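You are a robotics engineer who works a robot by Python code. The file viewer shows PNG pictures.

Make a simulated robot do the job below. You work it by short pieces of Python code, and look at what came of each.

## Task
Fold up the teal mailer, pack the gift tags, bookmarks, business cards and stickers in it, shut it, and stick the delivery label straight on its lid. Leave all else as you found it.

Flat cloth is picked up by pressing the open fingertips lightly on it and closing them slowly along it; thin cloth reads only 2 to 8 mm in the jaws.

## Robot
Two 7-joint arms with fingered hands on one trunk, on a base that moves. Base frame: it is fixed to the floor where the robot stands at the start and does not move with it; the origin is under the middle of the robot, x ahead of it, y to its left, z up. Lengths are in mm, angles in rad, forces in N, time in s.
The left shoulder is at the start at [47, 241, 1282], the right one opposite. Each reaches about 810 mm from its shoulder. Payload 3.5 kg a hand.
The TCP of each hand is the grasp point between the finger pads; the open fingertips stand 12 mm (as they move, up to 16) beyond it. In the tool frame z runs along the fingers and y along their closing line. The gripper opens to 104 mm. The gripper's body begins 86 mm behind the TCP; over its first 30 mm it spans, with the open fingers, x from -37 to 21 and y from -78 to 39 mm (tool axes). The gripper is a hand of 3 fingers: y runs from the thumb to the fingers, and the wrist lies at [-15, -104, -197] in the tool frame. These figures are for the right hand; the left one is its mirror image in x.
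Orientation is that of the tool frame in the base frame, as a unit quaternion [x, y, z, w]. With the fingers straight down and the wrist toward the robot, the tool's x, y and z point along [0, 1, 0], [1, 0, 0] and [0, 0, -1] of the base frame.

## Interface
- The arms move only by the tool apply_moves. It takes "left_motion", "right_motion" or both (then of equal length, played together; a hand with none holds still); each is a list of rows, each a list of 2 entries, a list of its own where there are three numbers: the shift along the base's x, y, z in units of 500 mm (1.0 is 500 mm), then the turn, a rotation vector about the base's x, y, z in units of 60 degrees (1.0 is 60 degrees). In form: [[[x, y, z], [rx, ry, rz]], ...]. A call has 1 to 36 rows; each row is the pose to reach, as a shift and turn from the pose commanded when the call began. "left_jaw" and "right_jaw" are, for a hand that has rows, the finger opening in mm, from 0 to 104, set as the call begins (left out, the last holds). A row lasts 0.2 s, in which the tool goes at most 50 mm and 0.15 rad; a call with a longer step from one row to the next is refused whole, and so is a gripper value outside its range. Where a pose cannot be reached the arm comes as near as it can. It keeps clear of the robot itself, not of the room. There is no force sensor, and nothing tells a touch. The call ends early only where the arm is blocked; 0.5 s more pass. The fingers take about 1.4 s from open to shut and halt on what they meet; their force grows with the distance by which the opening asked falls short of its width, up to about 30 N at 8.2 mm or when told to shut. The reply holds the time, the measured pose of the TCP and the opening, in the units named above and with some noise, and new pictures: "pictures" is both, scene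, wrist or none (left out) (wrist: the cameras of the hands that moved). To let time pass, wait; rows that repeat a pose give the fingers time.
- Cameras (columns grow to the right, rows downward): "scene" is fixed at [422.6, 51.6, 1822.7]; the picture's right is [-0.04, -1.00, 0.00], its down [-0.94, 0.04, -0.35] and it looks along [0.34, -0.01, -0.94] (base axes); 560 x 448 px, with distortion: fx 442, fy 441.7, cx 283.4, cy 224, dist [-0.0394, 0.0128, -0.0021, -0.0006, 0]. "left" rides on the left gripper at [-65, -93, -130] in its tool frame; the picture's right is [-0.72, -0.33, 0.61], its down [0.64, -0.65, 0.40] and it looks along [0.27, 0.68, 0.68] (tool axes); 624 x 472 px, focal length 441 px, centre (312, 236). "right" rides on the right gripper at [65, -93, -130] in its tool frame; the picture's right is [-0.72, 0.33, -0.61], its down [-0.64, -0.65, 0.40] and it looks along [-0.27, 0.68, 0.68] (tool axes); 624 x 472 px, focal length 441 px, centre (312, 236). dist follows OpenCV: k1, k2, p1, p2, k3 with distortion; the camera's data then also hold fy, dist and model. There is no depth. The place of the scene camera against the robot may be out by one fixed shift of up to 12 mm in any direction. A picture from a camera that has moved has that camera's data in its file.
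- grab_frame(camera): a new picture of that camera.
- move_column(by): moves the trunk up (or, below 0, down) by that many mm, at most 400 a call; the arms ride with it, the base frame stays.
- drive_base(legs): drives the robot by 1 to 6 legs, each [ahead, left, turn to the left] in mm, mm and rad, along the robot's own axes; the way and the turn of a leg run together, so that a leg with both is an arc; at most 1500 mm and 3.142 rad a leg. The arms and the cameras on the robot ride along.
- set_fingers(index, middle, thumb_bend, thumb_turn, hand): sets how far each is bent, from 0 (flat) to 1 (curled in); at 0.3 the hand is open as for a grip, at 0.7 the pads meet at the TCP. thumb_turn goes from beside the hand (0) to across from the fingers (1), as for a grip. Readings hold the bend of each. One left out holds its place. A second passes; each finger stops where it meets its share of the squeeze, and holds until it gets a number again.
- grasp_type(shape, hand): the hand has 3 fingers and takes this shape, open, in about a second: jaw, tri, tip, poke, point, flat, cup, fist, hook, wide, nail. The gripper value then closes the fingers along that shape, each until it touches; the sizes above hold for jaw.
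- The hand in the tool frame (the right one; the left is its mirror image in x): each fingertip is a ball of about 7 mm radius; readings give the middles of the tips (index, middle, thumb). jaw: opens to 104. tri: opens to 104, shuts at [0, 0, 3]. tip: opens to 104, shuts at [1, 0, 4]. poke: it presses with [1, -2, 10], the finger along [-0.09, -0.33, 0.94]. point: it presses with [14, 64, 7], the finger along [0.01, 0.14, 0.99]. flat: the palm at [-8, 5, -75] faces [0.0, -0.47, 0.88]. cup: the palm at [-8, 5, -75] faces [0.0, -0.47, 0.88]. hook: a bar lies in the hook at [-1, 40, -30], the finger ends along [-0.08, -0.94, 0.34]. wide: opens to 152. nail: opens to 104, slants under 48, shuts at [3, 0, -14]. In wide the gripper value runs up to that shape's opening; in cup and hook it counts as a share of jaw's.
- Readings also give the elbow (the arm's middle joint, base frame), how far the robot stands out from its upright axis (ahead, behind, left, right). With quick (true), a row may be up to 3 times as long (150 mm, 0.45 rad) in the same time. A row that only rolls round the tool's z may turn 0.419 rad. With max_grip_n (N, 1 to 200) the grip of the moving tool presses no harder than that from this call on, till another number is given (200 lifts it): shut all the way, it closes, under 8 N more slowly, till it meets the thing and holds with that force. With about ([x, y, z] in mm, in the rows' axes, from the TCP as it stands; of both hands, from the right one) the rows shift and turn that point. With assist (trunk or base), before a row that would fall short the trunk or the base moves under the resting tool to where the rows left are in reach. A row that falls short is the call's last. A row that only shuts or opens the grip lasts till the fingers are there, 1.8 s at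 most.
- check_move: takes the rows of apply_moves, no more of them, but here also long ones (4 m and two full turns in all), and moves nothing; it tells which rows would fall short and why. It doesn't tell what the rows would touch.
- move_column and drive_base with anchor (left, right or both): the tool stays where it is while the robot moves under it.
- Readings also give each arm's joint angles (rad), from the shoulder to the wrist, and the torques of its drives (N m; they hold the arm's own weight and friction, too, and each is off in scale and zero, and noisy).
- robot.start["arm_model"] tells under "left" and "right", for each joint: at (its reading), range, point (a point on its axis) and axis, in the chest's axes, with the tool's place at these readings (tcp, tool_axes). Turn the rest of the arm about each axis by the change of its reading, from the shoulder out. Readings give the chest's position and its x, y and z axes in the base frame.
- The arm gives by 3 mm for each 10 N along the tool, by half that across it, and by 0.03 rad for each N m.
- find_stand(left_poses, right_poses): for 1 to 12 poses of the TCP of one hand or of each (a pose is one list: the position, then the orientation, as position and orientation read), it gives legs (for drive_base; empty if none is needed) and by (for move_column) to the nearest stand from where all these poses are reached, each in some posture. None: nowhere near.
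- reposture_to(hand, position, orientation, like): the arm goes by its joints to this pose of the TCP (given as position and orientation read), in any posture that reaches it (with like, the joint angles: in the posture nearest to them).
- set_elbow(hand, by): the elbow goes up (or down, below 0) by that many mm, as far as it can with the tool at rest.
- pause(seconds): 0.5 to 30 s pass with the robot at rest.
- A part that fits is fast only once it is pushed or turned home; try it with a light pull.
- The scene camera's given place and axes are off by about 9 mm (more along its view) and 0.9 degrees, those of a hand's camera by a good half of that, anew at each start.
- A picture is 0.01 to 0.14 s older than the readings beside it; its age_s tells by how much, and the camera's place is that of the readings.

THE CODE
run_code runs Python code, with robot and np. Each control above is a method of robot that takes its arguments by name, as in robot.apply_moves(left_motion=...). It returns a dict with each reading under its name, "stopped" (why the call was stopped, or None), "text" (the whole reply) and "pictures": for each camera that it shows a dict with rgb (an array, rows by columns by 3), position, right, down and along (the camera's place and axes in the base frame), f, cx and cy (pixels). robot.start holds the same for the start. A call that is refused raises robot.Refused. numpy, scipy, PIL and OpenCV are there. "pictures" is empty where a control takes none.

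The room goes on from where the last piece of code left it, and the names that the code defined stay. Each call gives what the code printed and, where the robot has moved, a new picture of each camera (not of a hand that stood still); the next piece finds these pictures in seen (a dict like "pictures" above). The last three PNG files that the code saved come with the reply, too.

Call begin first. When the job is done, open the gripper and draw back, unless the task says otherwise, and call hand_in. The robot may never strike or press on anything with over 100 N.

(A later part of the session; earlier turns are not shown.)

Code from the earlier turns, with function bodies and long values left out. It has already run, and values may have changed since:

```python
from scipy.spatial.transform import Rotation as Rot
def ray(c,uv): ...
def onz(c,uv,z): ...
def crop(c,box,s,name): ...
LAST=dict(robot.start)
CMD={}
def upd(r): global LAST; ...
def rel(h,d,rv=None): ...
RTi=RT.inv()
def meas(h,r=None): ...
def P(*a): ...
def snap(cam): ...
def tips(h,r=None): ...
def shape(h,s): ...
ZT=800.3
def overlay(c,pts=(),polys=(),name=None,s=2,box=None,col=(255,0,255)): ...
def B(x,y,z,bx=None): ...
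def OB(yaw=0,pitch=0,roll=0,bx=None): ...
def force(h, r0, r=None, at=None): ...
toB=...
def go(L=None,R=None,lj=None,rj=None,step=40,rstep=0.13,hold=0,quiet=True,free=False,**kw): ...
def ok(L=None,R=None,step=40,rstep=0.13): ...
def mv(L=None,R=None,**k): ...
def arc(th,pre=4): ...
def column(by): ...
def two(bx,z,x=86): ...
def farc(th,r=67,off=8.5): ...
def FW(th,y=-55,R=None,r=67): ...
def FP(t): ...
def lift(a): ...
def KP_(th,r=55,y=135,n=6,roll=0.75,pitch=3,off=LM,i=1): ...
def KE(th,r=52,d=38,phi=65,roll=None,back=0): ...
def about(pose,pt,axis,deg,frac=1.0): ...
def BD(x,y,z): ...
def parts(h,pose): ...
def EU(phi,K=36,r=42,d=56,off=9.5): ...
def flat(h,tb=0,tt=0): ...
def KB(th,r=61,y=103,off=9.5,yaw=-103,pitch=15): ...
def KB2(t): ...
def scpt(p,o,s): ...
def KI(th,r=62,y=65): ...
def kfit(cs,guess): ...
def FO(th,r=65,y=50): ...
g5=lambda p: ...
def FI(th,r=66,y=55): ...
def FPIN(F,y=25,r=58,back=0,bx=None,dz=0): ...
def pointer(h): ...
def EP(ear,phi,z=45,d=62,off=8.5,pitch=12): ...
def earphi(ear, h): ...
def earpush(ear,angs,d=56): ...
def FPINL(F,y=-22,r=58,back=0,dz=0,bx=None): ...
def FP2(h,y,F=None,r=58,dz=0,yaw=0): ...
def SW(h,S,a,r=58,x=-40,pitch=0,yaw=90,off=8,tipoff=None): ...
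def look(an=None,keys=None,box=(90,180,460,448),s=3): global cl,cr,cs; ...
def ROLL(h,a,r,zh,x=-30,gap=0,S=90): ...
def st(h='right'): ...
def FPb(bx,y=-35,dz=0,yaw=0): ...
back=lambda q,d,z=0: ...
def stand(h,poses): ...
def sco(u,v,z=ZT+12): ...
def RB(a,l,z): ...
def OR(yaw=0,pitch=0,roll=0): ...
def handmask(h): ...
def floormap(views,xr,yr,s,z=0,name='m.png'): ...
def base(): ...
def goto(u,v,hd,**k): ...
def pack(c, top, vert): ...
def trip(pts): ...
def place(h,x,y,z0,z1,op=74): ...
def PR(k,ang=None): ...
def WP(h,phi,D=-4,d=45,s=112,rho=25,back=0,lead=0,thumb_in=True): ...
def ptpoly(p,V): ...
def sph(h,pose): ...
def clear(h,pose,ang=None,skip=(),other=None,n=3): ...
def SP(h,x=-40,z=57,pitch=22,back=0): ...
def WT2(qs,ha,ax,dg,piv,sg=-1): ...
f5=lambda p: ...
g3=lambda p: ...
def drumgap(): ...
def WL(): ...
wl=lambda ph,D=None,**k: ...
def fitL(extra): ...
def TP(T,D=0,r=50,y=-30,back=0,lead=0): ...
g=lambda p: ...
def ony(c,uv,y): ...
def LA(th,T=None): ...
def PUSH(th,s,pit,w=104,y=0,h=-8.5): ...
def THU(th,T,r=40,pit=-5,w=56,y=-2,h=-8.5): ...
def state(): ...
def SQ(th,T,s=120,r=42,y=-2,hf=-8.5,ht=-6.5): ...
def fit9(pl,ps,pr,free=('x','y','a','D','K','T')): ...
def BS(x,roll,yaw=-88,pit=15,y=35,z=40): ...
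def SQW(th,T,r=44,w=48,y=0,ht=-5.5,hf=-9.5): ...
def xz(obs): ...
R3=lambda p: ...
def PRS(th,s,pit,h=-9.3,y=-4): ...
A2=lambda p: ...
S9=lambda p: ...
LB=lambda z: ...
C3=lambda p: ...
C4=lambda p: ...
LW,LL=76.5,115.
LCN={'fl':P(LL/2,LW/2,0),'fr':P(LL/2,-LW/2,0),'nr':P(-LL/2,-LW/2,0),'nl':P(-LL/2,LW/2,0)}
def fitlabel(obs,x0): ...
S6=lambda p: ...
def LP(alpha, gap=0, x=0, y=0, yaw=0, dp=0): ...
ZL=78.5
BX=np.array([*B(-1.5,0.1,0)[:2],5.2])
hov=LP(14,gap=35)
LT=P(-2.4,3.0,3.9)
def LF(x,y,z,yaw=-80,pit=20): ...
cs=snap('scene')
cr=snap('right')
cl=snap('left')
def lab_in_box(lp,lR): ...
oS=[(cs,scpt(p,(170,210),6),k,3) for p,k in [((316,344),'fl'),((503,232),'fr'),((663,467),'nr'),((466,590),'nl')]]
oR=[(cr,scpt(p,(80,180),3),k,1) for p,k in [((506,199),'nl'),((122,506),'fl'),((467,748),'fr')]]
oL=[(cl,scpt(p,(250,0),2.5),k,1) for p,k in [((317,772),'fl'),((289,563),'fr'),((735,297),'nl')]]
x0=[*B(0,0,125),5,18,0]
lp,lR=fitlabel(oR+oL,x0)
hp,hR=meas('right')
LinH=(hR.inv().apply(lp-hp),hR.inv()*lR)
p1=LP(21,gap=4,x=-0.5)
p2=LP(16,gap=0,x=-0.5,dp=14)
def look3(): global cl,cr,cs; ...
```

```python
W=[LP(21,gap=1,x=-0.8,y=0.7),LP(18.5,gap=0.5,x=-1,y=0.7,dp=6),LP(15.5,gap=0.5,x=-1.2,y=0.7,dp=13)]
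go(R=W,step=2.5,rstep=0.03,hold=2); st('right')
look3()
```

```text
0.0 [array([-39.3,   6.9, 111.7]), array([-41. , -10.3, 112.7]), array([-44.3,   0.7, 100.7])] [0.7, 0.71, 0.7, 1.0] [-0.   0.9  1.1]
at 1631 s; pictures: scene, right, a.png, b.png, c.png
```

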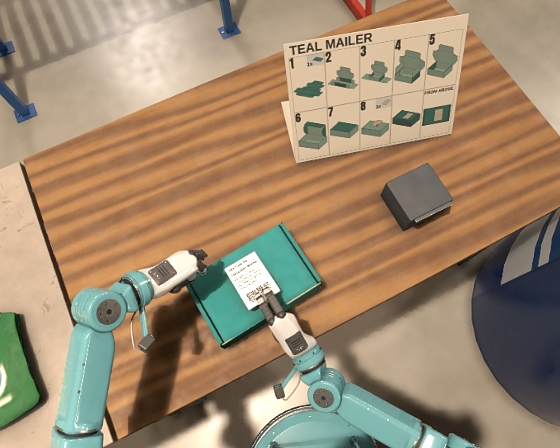

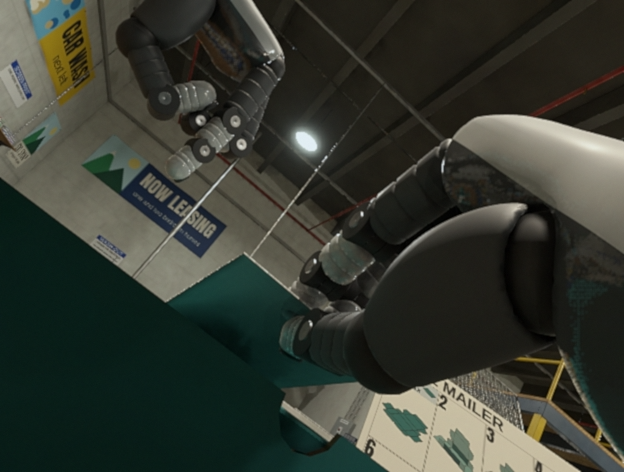

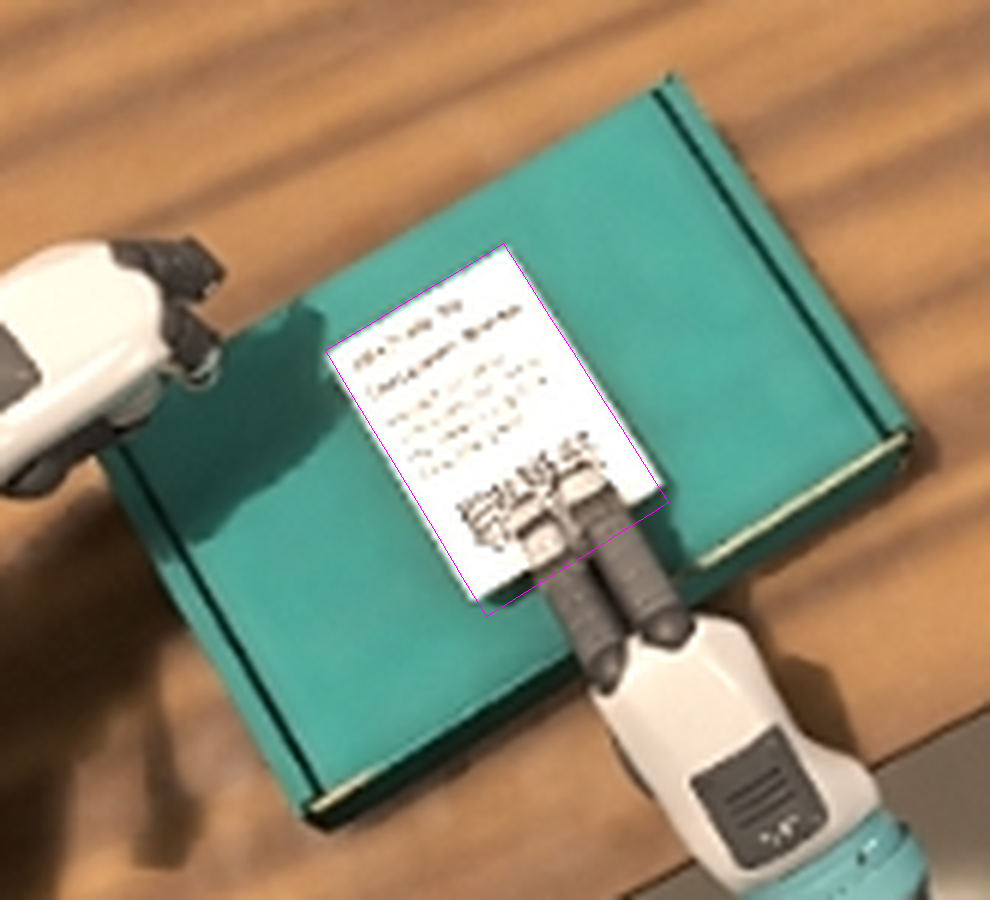

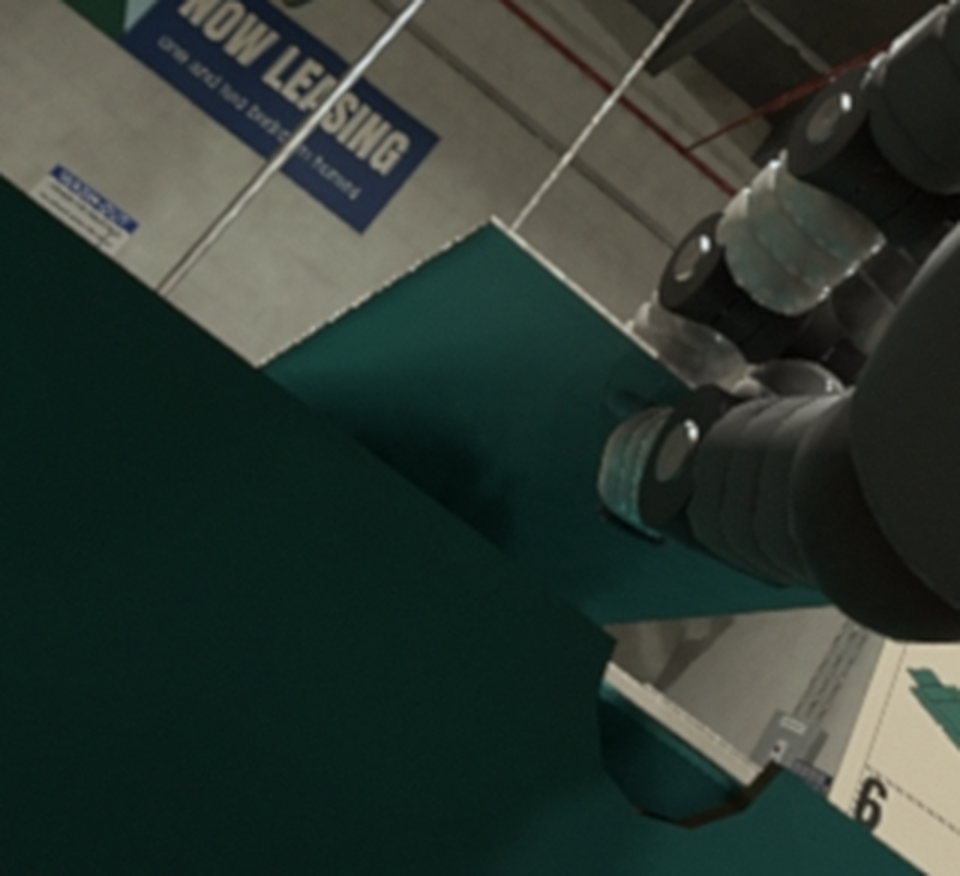

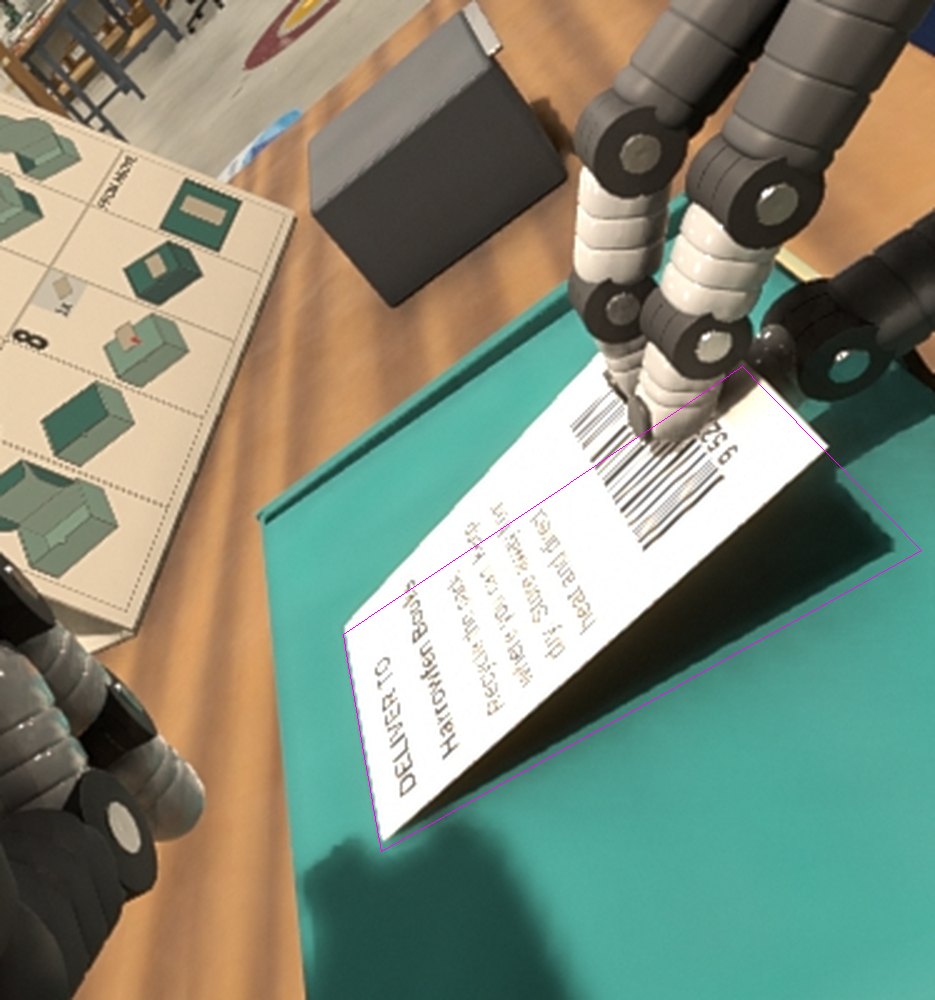

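```python
go(R=[LP(13,gap=0.5,x=-1.2,y=0.3,dp=16)],step=2.5,rstep=0.03,hold=1); st('right')
mv(L=[LF(48,0,125),LF(48,0,97)],step=15); st('left')
r0=dict(LAST)
for z in (91,88.5,86.5):
    go(L=[LF(48,0,z)],step=2,hold=2); print(z,toB(tips('left')[0]).round(1),(meas('left')[0]-CMD['left'][0]).round(1),force('left',r0).round(1),LAST['left_bend'])
look3()
```

```text
0.0 [array([-41.2,   5.3, 107.2]), array([-42.9, -11.8, 108.1]), array([-46.3,  -0.8,  96.2])] [0.7, 0.71, 0.7, 1.0] [-0.7 -0.3  1. ]
0.2 [array([48.4,  1.6, 98.3]), array([ 55.3,  25.4, 143.7]), array([ 41. ,  19.6, 137.9])] [0.71, 0.93, 1.0, 1.0] [ 0.2 -0.4  1.1]
91 [46.4 -0.1 91.7] [-1.7 -2.3  0.5] [ 0.3 -0.2 -0.3] [0.71, 0.93, 1.0, 1.0]
88.5 [47.6 -2.  87.7] [-0.4 -2.  -0.3] [ 0.2 -0.1 -0. ] [0.7, 0.93, 1.0, 1.0]
86.5 [47.2  0.2 87.7] [-0.3 -2.6  1.5] [0.4 0.  5. ] [0.71, 0.93, 1.0, 1.0]
at 1638 s; pictures: scene, right, left, a.png, b.png, c.png
```

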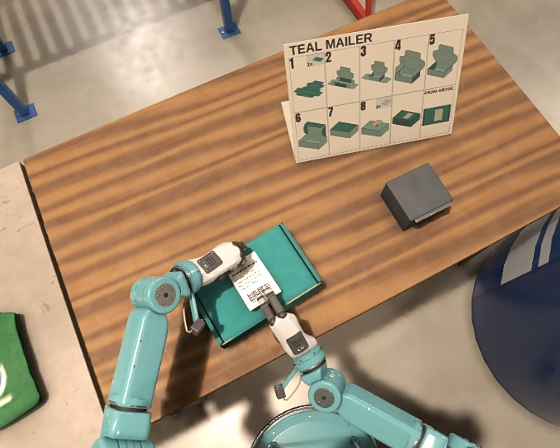

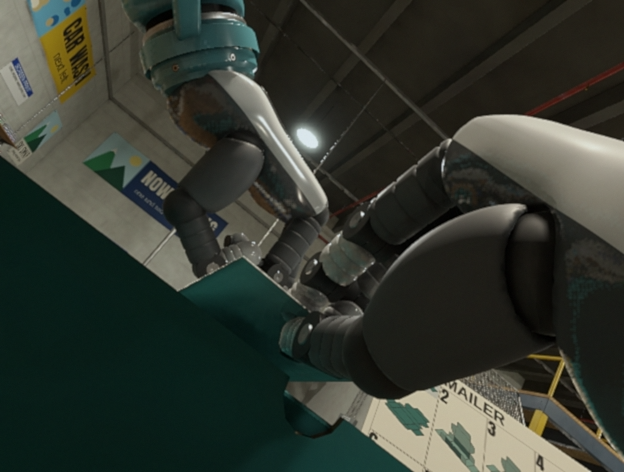

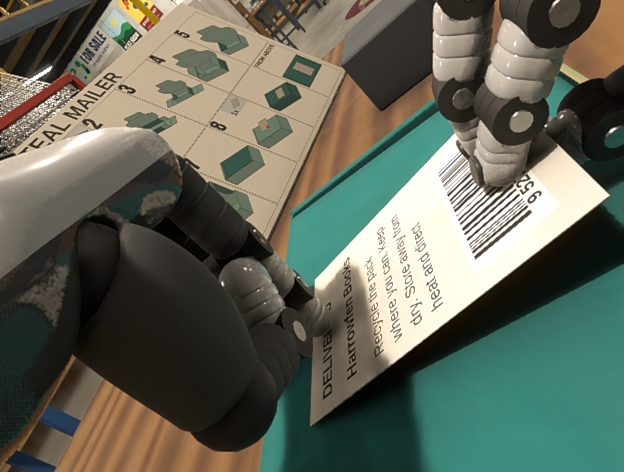

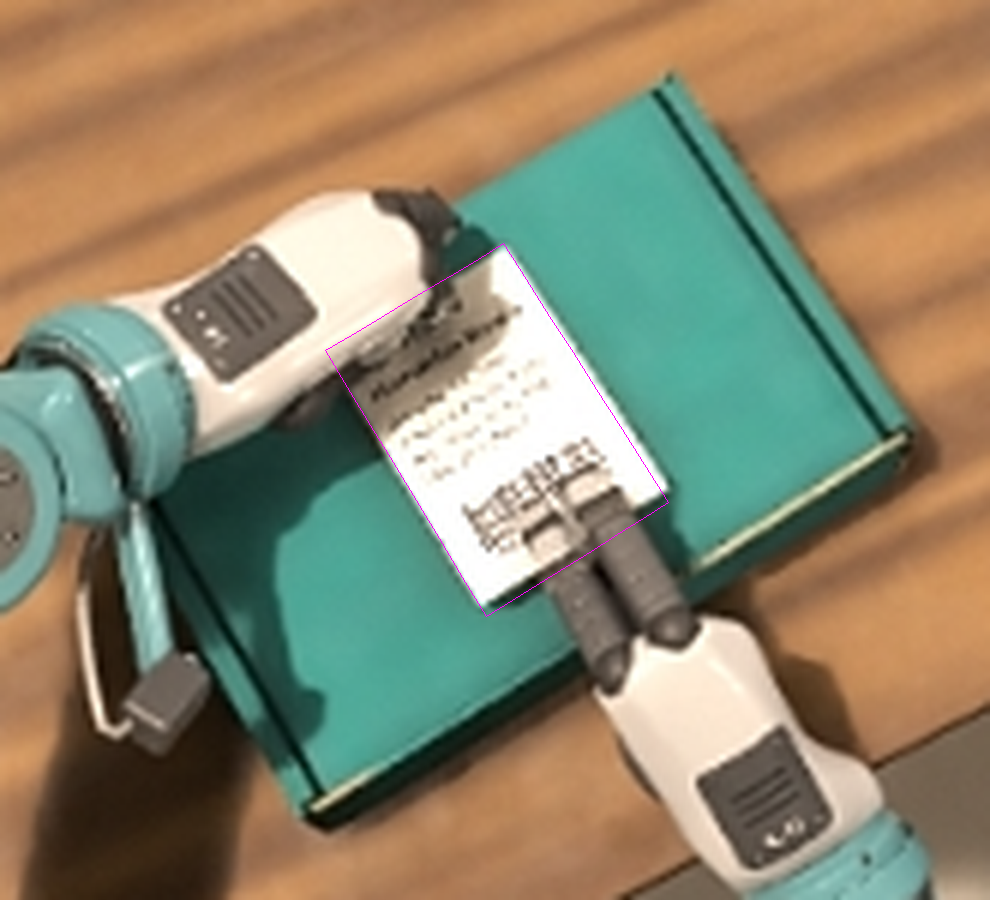

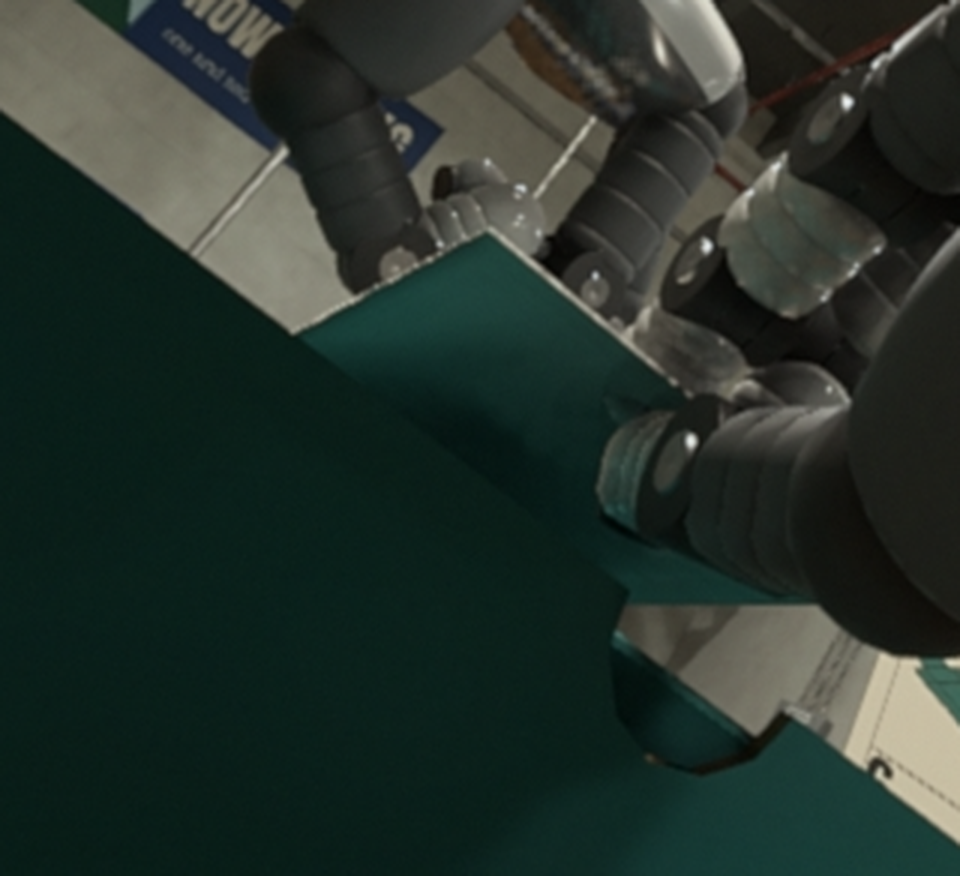

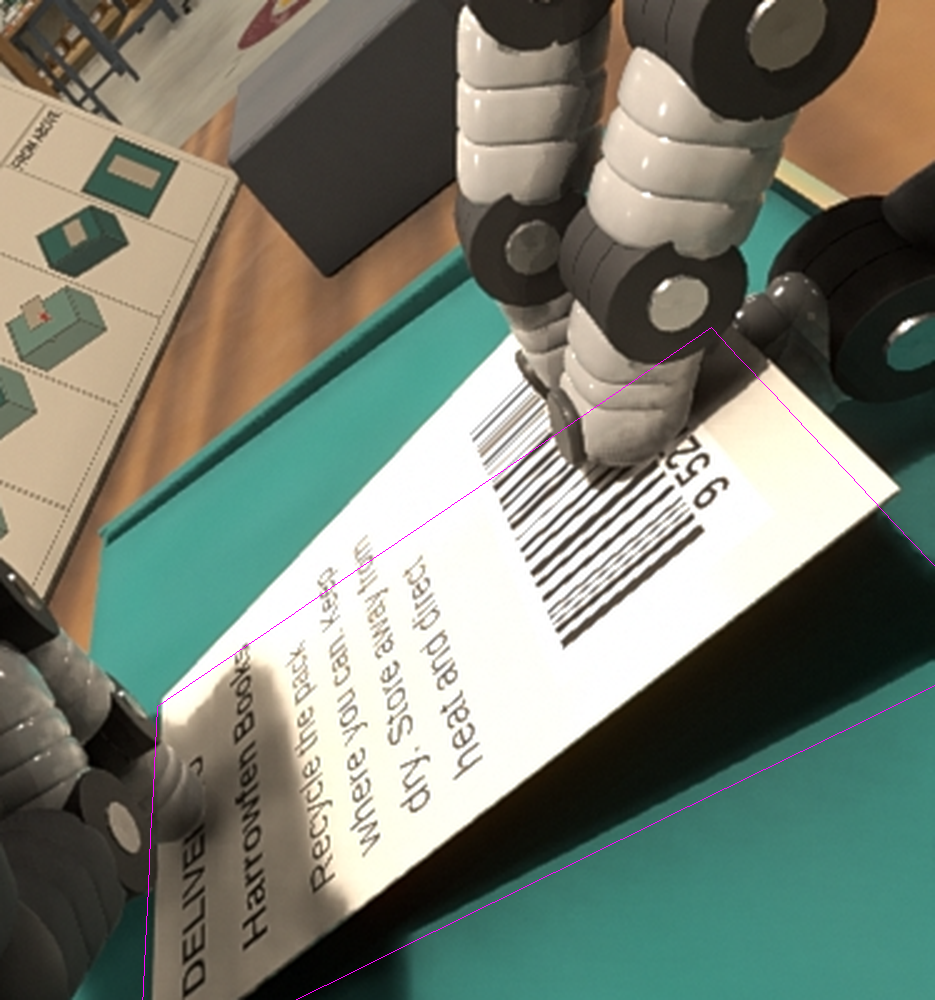

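```python
upd(robot.set_fingers(index=0.55,middle=0.55,hand='right')); st('right'); print(force('left',r0).round(1))
dB=lambda d:Rot.from_euler('z',BX[2],degrees=True).apply(d)
go(R=[rel('right',dB((-10,0,0)))],step=2.5,hold=1); print(force('left',r0).round(1))
ca=snap('left')
go(R=[rel('right',dB((-20,0,0)))],L=[LF(48,0,85)],step=2.5,hold=2); st('right'); print(force('left',r0).round(1),toB(tips('left')[0]).round(1))
look3(); crop(ca,(250,0,624,472),2,'b.png')
```

```text
6.6 [array([-39.1,   5.7, 114.5]), array([-39.8, -11.4, 116.4]), array([-47.5,  -0.6,  95.8])] [0.66, 0.65, 0.7, 1.0] [-0.8 -0.3  0.9]
[ 1.  -0.2  4.9]
[0.7 0.  4.7]
19.1 [array([-63.9,   4.7, 127.9]), array([-63.5, -12.4, 128.7]), array([-78.2,  -1.3,  97. ])] [0.55, 0.55, 0.71, 1.0] [-1.7 -1.   1.6]
[ 1.  -1.4  3.3] [44.3  7.2 86.6]
at 1642 s; pictures: scene, right, a.png, c.png, b.png
```

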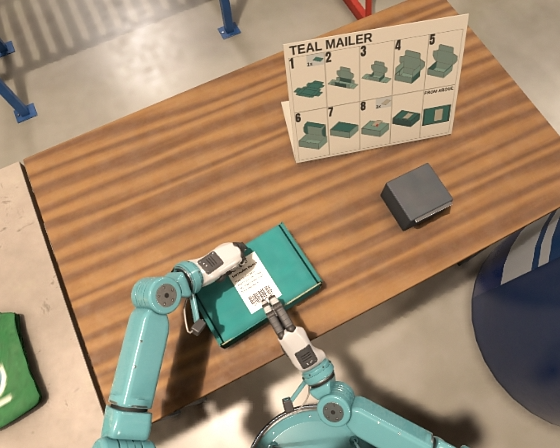

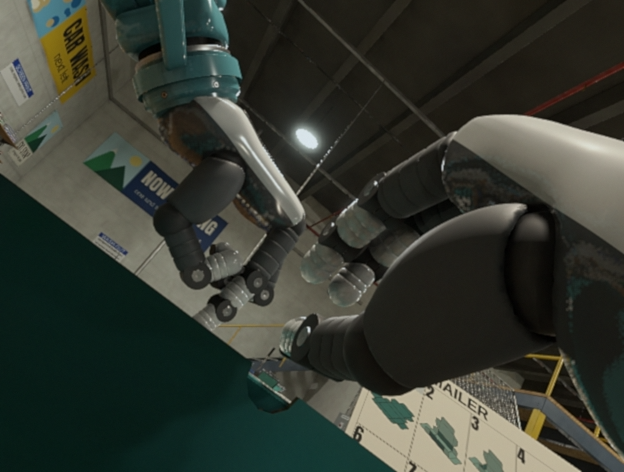

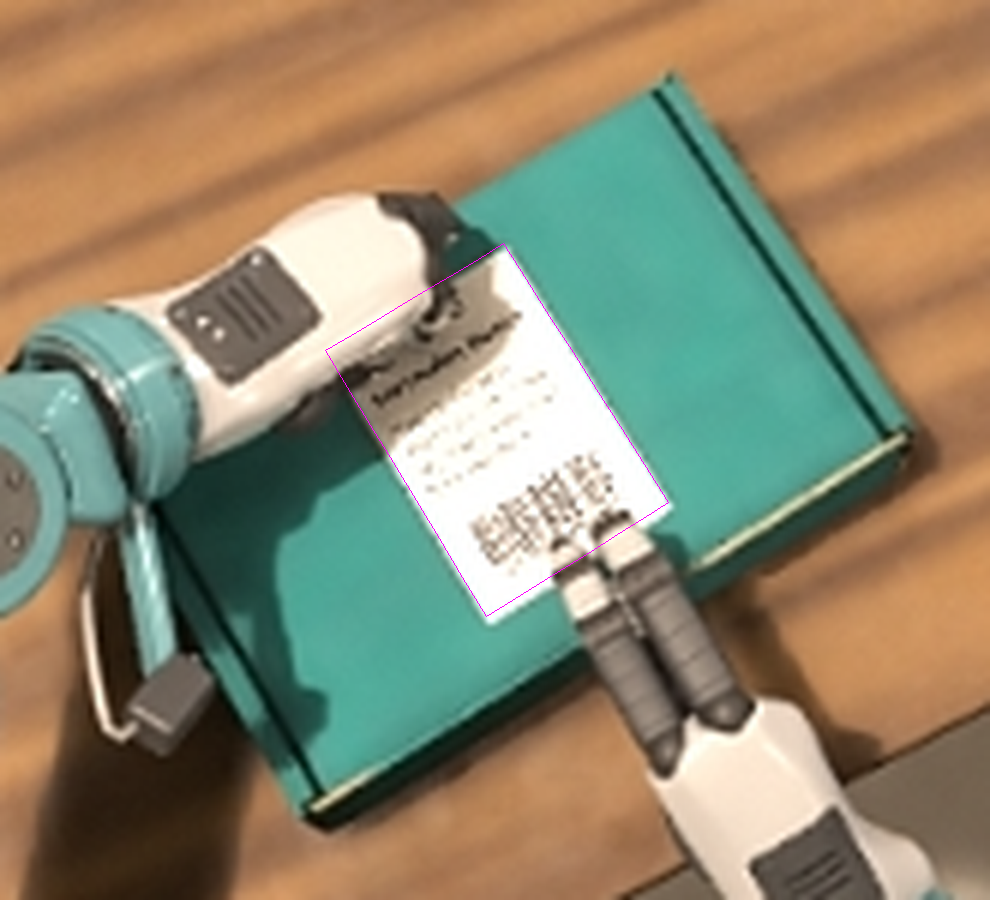

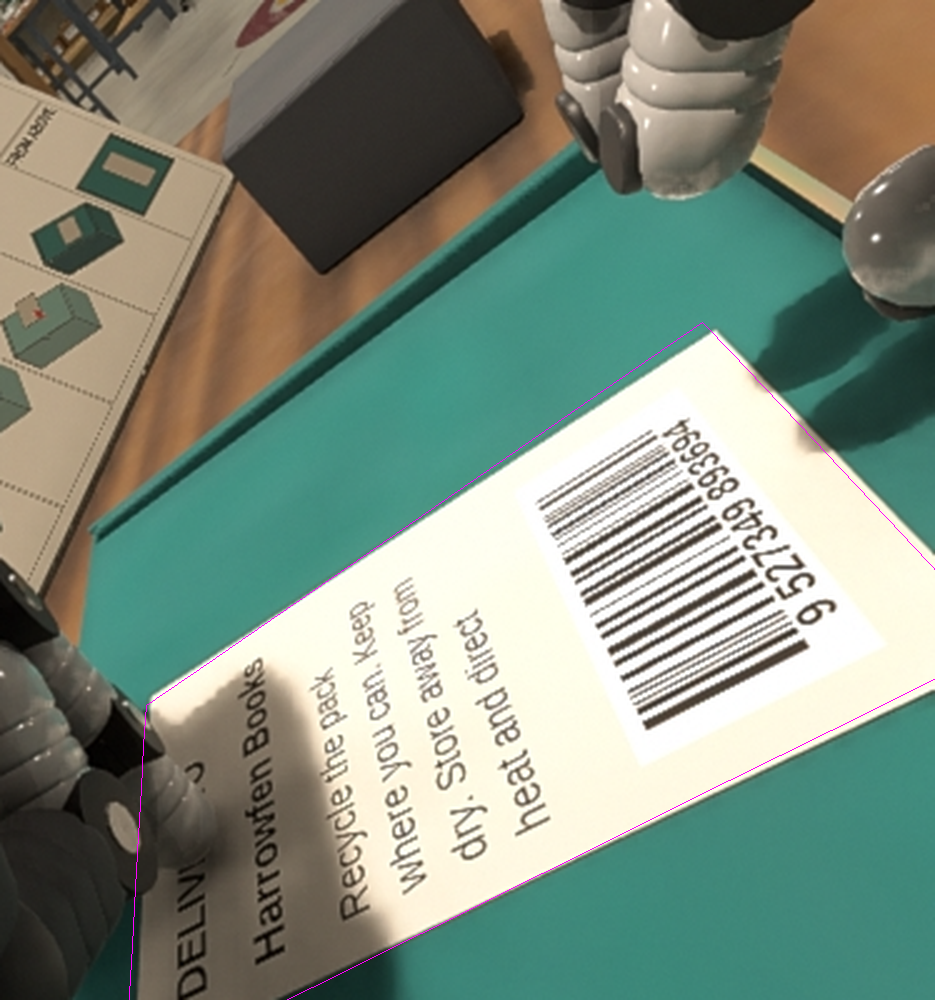

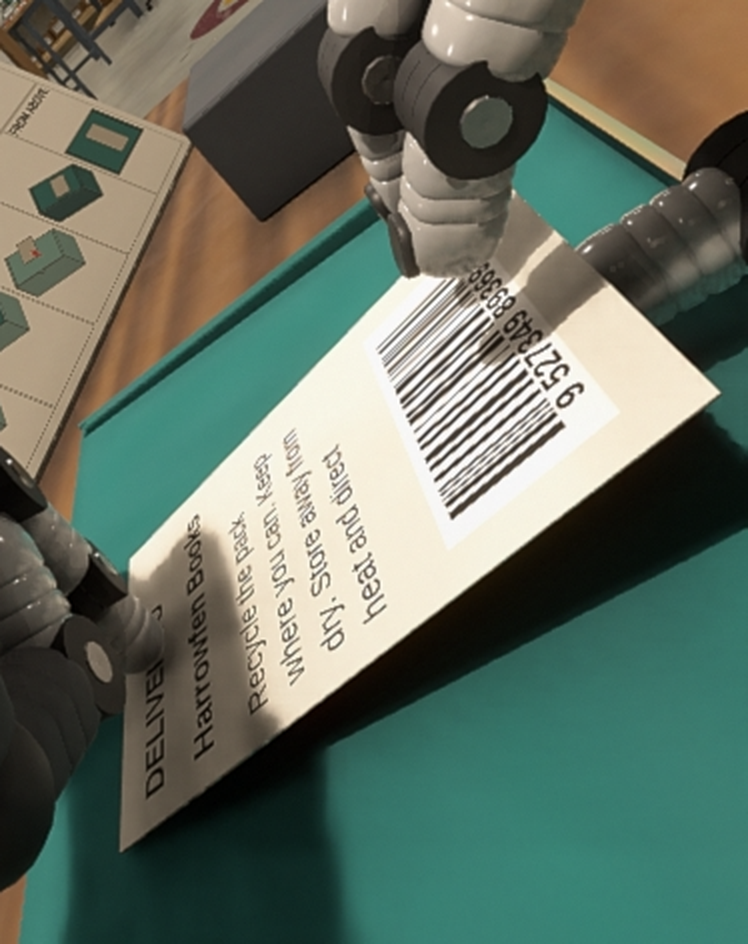

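```python
mv(R=[(B(-100,0,135),OB(0,55)),(B(-50,0,135),OB(0,15))],step=25)
go(rj=0,hold=5,max_grip_n=20); print(LAST['right_fingertips'])
def RP(x,y,z,pit=8): 
    R=OB(0,pit); return (B(x,y,z)-R.apply([-1,0,3.5]),R)
print(clear('right',RP(-35,0,86),LA(90,90),other=CMD['left']))
def press(x,y,target=9,zmin=77):
    mv(R=[RP(x,y,100)],step=20); go(R=[RP(x,y,90)],step=5,hold=1); r1=dict(LAST)
    for z in np.arange(86,zmin-0.1,-1.5):
        go(R=[RP(x,y,z)],step=2,hold=1); F=force('right',r1)
        if F[2]>target: break
    upd(robot.pause(seconds=1.0)); F=force('right',r1)
    print((x,y),'cmd z',z,'tips z',[round(toB(t)[2],1) for t in tips('right')],'F',F.round(1),'w',LAST['right_grip_width'])
press(-35,0)
look3()
```

```text
('right hand would fall short', "row 3 (row 3: the arm would meet the robot's body; short by 6.0 mm and 0.087 rad; another posture of the arm reaches the last pose; with assist the robot looks for a place from which the rows are in reach)")
Traceback (most recent call last):
  File "code246", line 1, in <module>
    mv(R=[(B(-100,0,135),OB(0,55)),(B(-50,0,135),OB(0,15))],step=25)
    ~~^^^^^^^^^^^^^^^^^^^^^^^^^^^^^^^^^^^^^^^^^^^^^^^^^^^^^^^^^^^^^^
  File "code32", line 42, in mv
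    if not ok(L,R): raise RuntimeError('not in reach')
                    ^^^^^^^^^^^^^^^^^^^^^^^^^^^^^^^^^^
RuntimeError: not in reach
at 1642 s; pictures: scene
```

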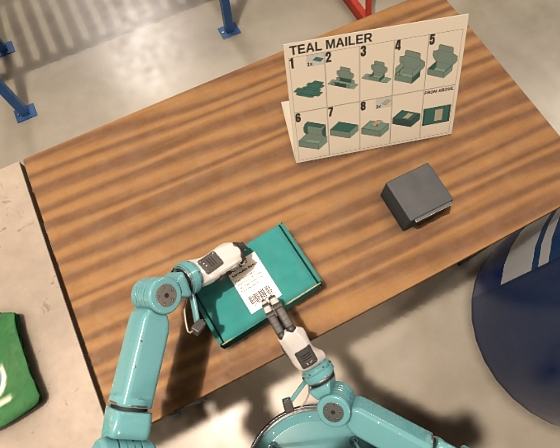

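```python
mv(R=[(B(-72,-5,135),OB(5,62))],step=15)
print(LAST['right_joint angles'],RTi.apply(LAST['right_elbow']).round(0))
for yaw,pit in [(0,15),(20,15),(35,15),(20,30)]:
    print(yaw,pit,ok(R=[(B(-50,-5,135),OB(yaw,pit)),(B(-35,0,88),OB(yaw,pit)),(B(45,25,88),OB(yaw,pit))]))
```

```text
[-0.131, 0.188, -0.503, 1.981, 1.464, 0.305, -1.461] [  86. -349.  935.]
('right hand would fall short', "row 3, 4, 5 (row 3: the arm would meet the robot's body; short by 5.0 mm and 0.192 rad; another posture of the arm reaches the last pose; with assist the robot looks for a place from which the rows are in reach)")
0 15 False
('right hand would fall short', 'row 3, 4, 5 (row 3: joint 5 at its end (1 is at the shoulder); short by 8.0 mm and 0.314 rad; another posture of the arm reaches the last pose; with assist the robot looks for a place from which the rows are in reach)')
20 15 False
('right hand would fall short', 'row 3 (row 3: joint 3, 5 at its end (1 is at the shoulder); short by 2.0 mm and 0.07 rad; another posture of the arm reaches the last pose; with assist the robot looks for a place from which the rows are in reach)')
35 15 False
20 30 True
at 1643 s; pictures: scene, right
```

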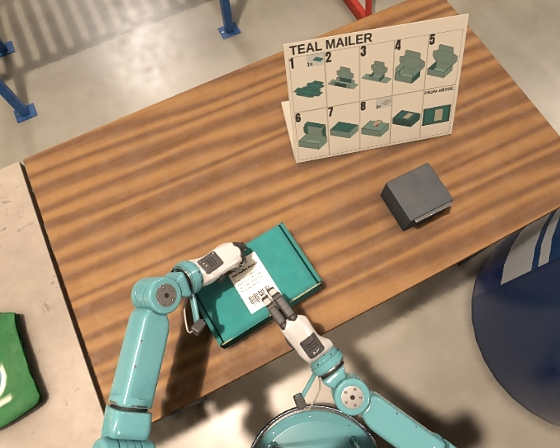

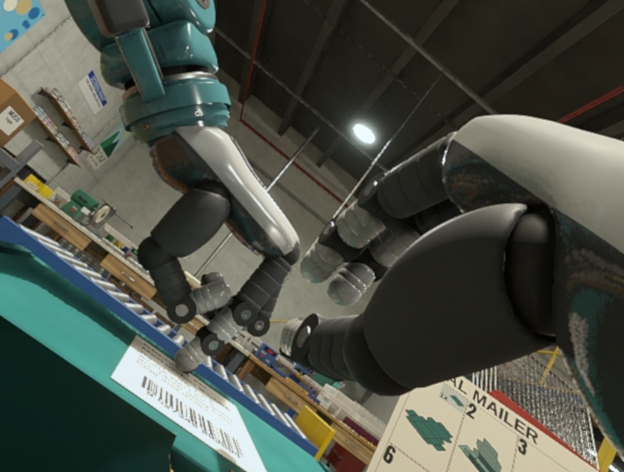

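```python
upd(robot.set_elbow(hand='right',by=160)); print(LAST['right_joint angles'],RTi.apply(LAST['right_elbow']).round(0),drumgap(),(meas('right')[0]-CMD['right'][0]).round(1))
for yaw,pit in [(0,10),(15,10),(15,20)]:
    print(yaw,pit,ok(R=[(B(-50,-5,135),OB(yaw,pit)),(B(-35,0,88),OB(yaw,pit)),(B(45,25,88),OB(yaw,pit))]))
st('left')
```

```text
[1.185, 0.536, -2.169, 1.983, 2.175, 1.649, -1.084] [ 359. -456. 1091.] (449, 1091) [-2.1 -1.   0.4]
('right hand would fall short', 'row 3, 4, 5 (row 3: joint 5 at its end (1 is at the shoulder); short by 7.0 mm and 0.314 rad; another posture of the arm reaches the last pose; with assist the robot looks for a place from which the rows are in reach)')
0 10 False
('right hand would fall short', 'row 2, 3, 4, 5 (row 2: joint 5 at its end (1 is at the shoulder); short by 2.0 mm and 0.105 rad; another posture of the arm reaches the last pose; with assist the robot looks for a place from which the rows are in reach)')
15 10 False
('right hand would fall short', 'row 3, 4, 5 (row 3: joint 5 at its end (1 is at the shoulder); short by 7.0 mm and 0.227 rad; another posture of the arm reaches the last pose; with assist the robot looks for a place from which the rows are in reach)')
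15 20 False
0.2 [array([43.1,  6.4, 86.5]), array([ 51.9,  23.3, 132.2]), array([ 37.7,  17.5, 126.4])] [0.73, 0.93, 1.0, 1.0] [-2.9 -2.5  1.5]
at 1646 s; pictures: scene
```

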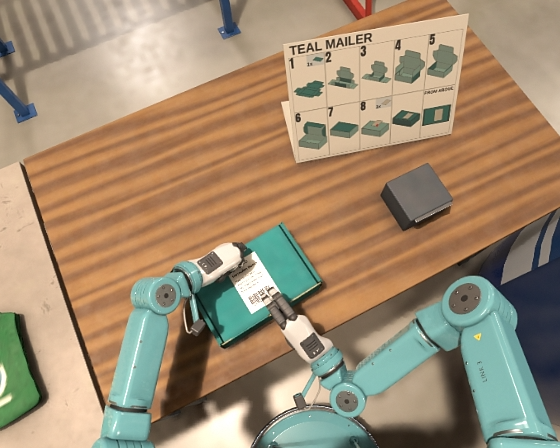

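```python
mv(R=[(B(-70,-120,160),OB(0,62)),(B(-60,-230,170),OB(0,62))],step=30); print(drumgap())
go(L=[rel('left',(0,0,10))],step=3); go(L=[rel('left',(0,0,45))],step=20)
shape('left','jaw'); go(lj=0,hold=6,max_grip_n=20); print(LAST['left_fingertips'])
def LPp(x,y,z,yaw=-70,pit=6): 
    R=OB(yaw,pit); return (B(x,y,z)-R.apply([1,0,3.5]),R)
mv(L=[LPp(30,70,150)])
look3()
```

```text
(295, 1170)
[[-5.8, 45.5, 5.0], [9.9, 0.3, 2.7], [-1.3, 4.0, 0.5]]
at 1661 s; pictures: scene, right, left, a.png, b.png, c.png
```

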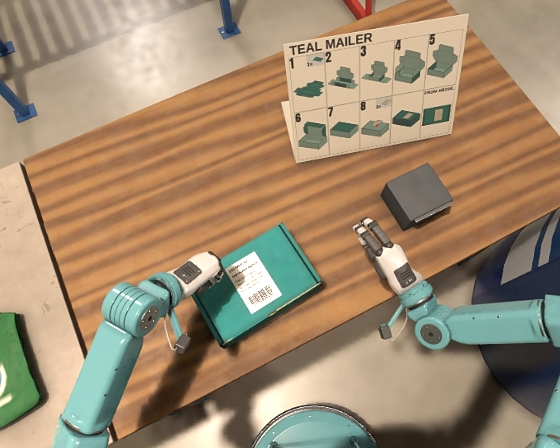

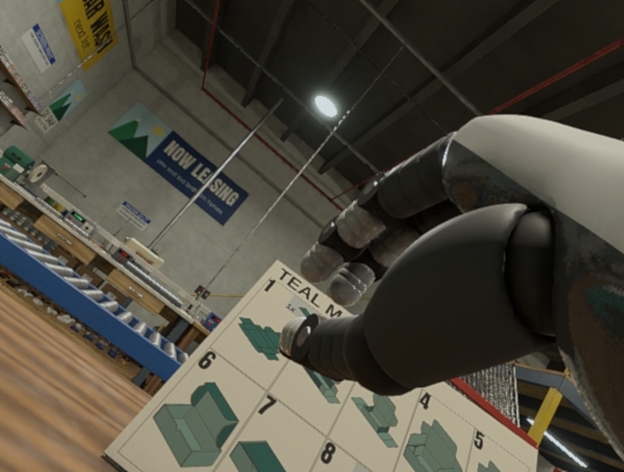

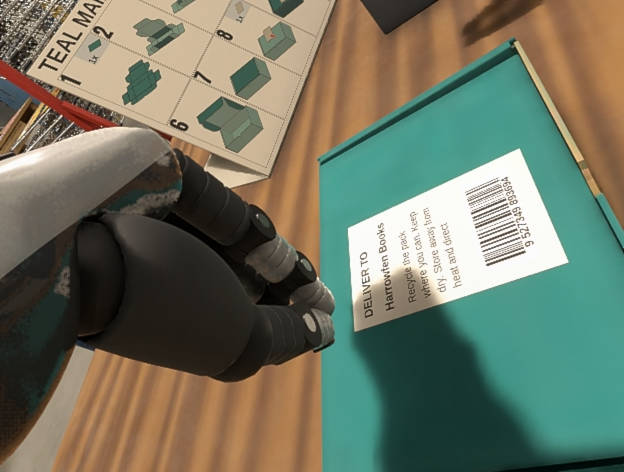

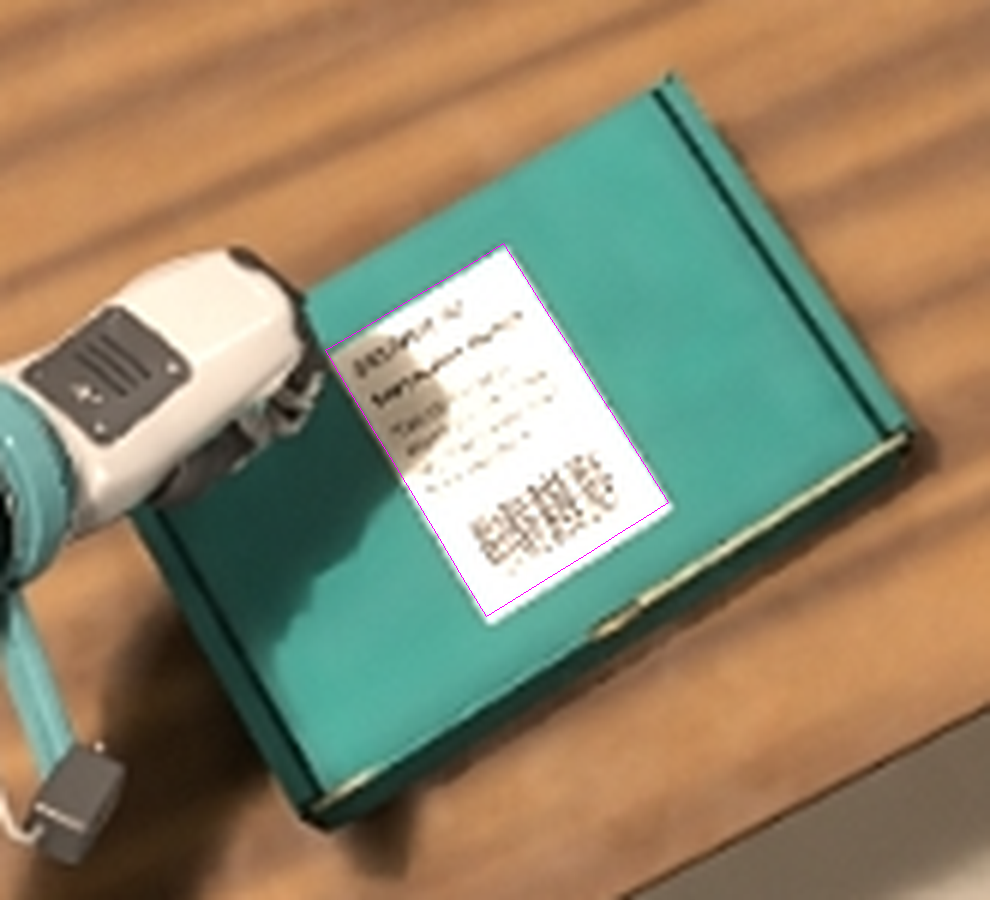

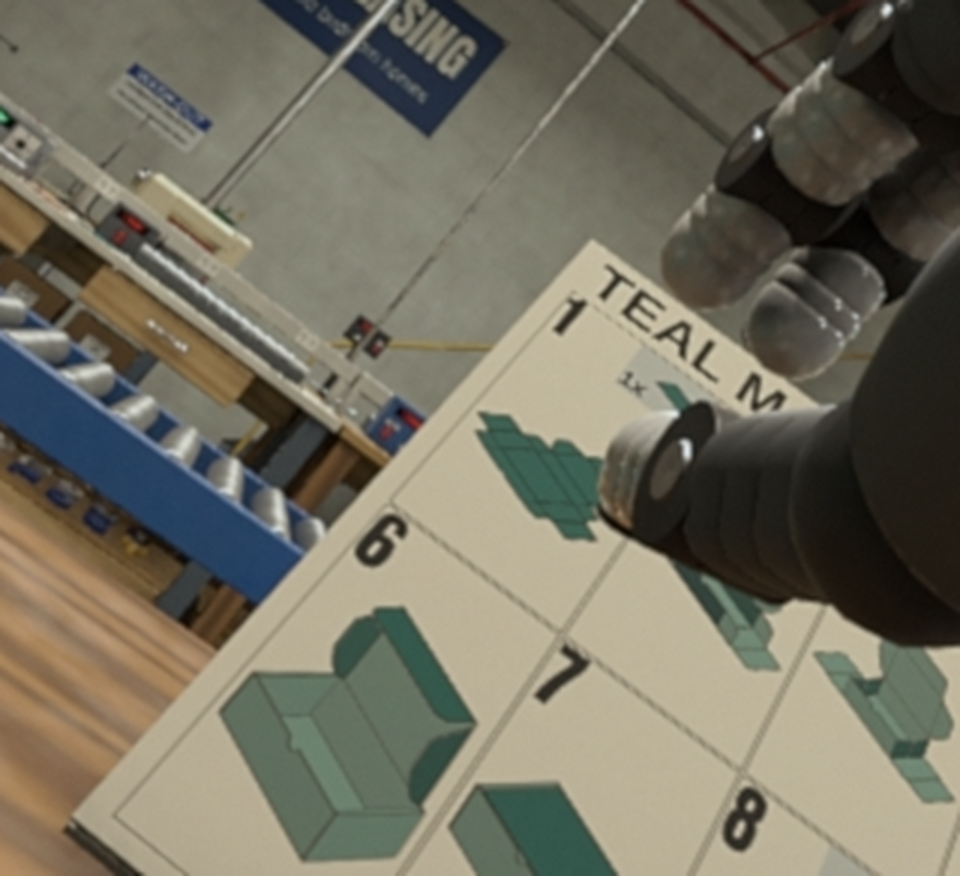

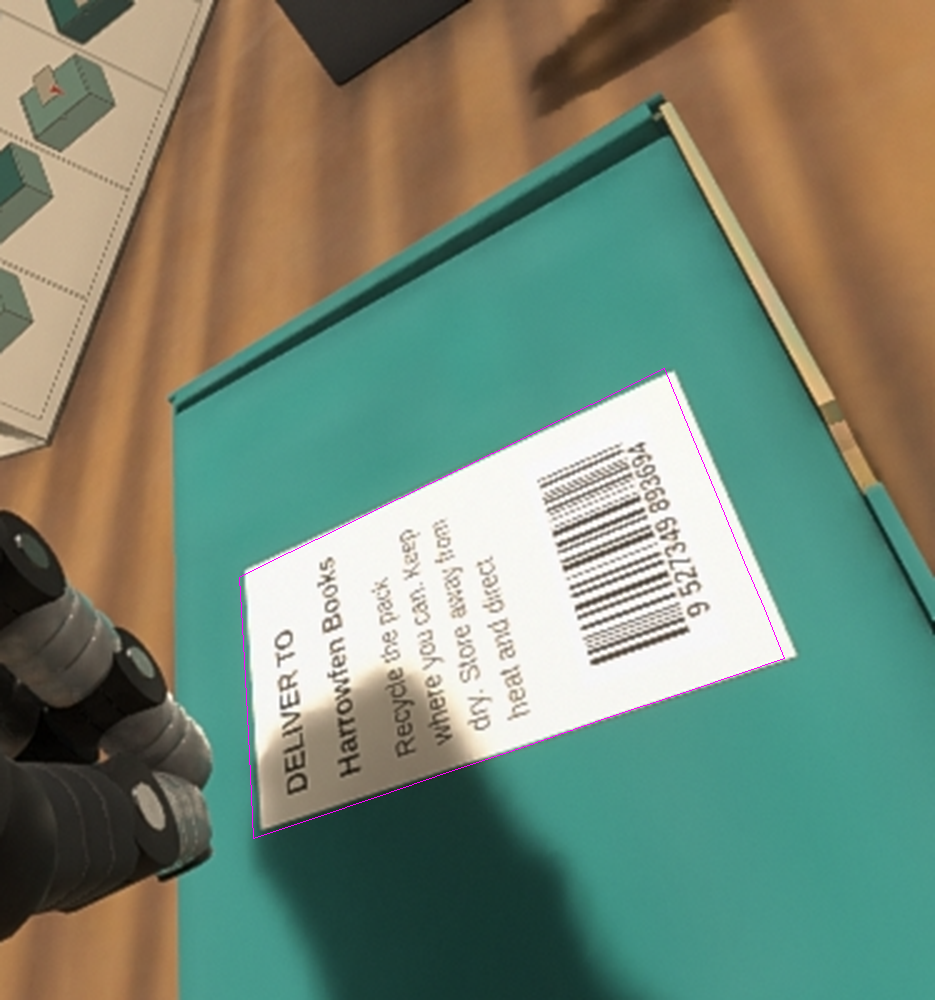

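```python
print(LAST['left_fingertips'],LAST['left_bend'])
def press(x,y,target=9,zmin=76):
    mv(L=[LPp(x,y,102)],step=20); go(L=[LPp(x,y,90)],step=5,hold=1); r1=dict(LAST)
    for z in np.arange(86,zmin-0.1,-1.2):
        go(L=[LPp(x,y,z)],step=2,hold=1); F=force('left',r1)
        if F[2]>target: break
    upd(robot.pause(seconds=1.5)); F=force('left',r1)
    print((x,y),'cmd z',round(z,1),'tips',[toB(t).round(1) for t in tips('left')],'F',F.round(1),'w',LAST['left_grip_width'])
    go(L=[LPp(x,y,92)],step=4); go(L=[LPp(x,y,102)],step=10)
press(0,0)
look3()
```

```text
[[-5.3, 5.6, 3.5], [11.4, 2.6, 3.3], [-0.4, -3.4, 2.3]] [0.7, 0.71, 0.7, 1.0]
OFF left at [ 623.31 -155.43  887.3 ] err [-0.16  0.07  4.72] rot err [-0.01 -0.   -0.01] w 0.0
OFF left at [ 623.46 -155.83  887.1 ] err [-0.01 -0.33  5.72] rot err [-0.01 -0.   -0.  ] w 0.0
(0, 0) cmd z 77.6 tips [array([-9.5, -0.6, 86.6]), array([ 7.1,  7.2, 87.4]), array([  3.6, -10.8,  91.9])] F [-0.5  0.2 10.7] w 0.0
at 1672 s; pictures: scene, left, a.png, b.png, c.png
```

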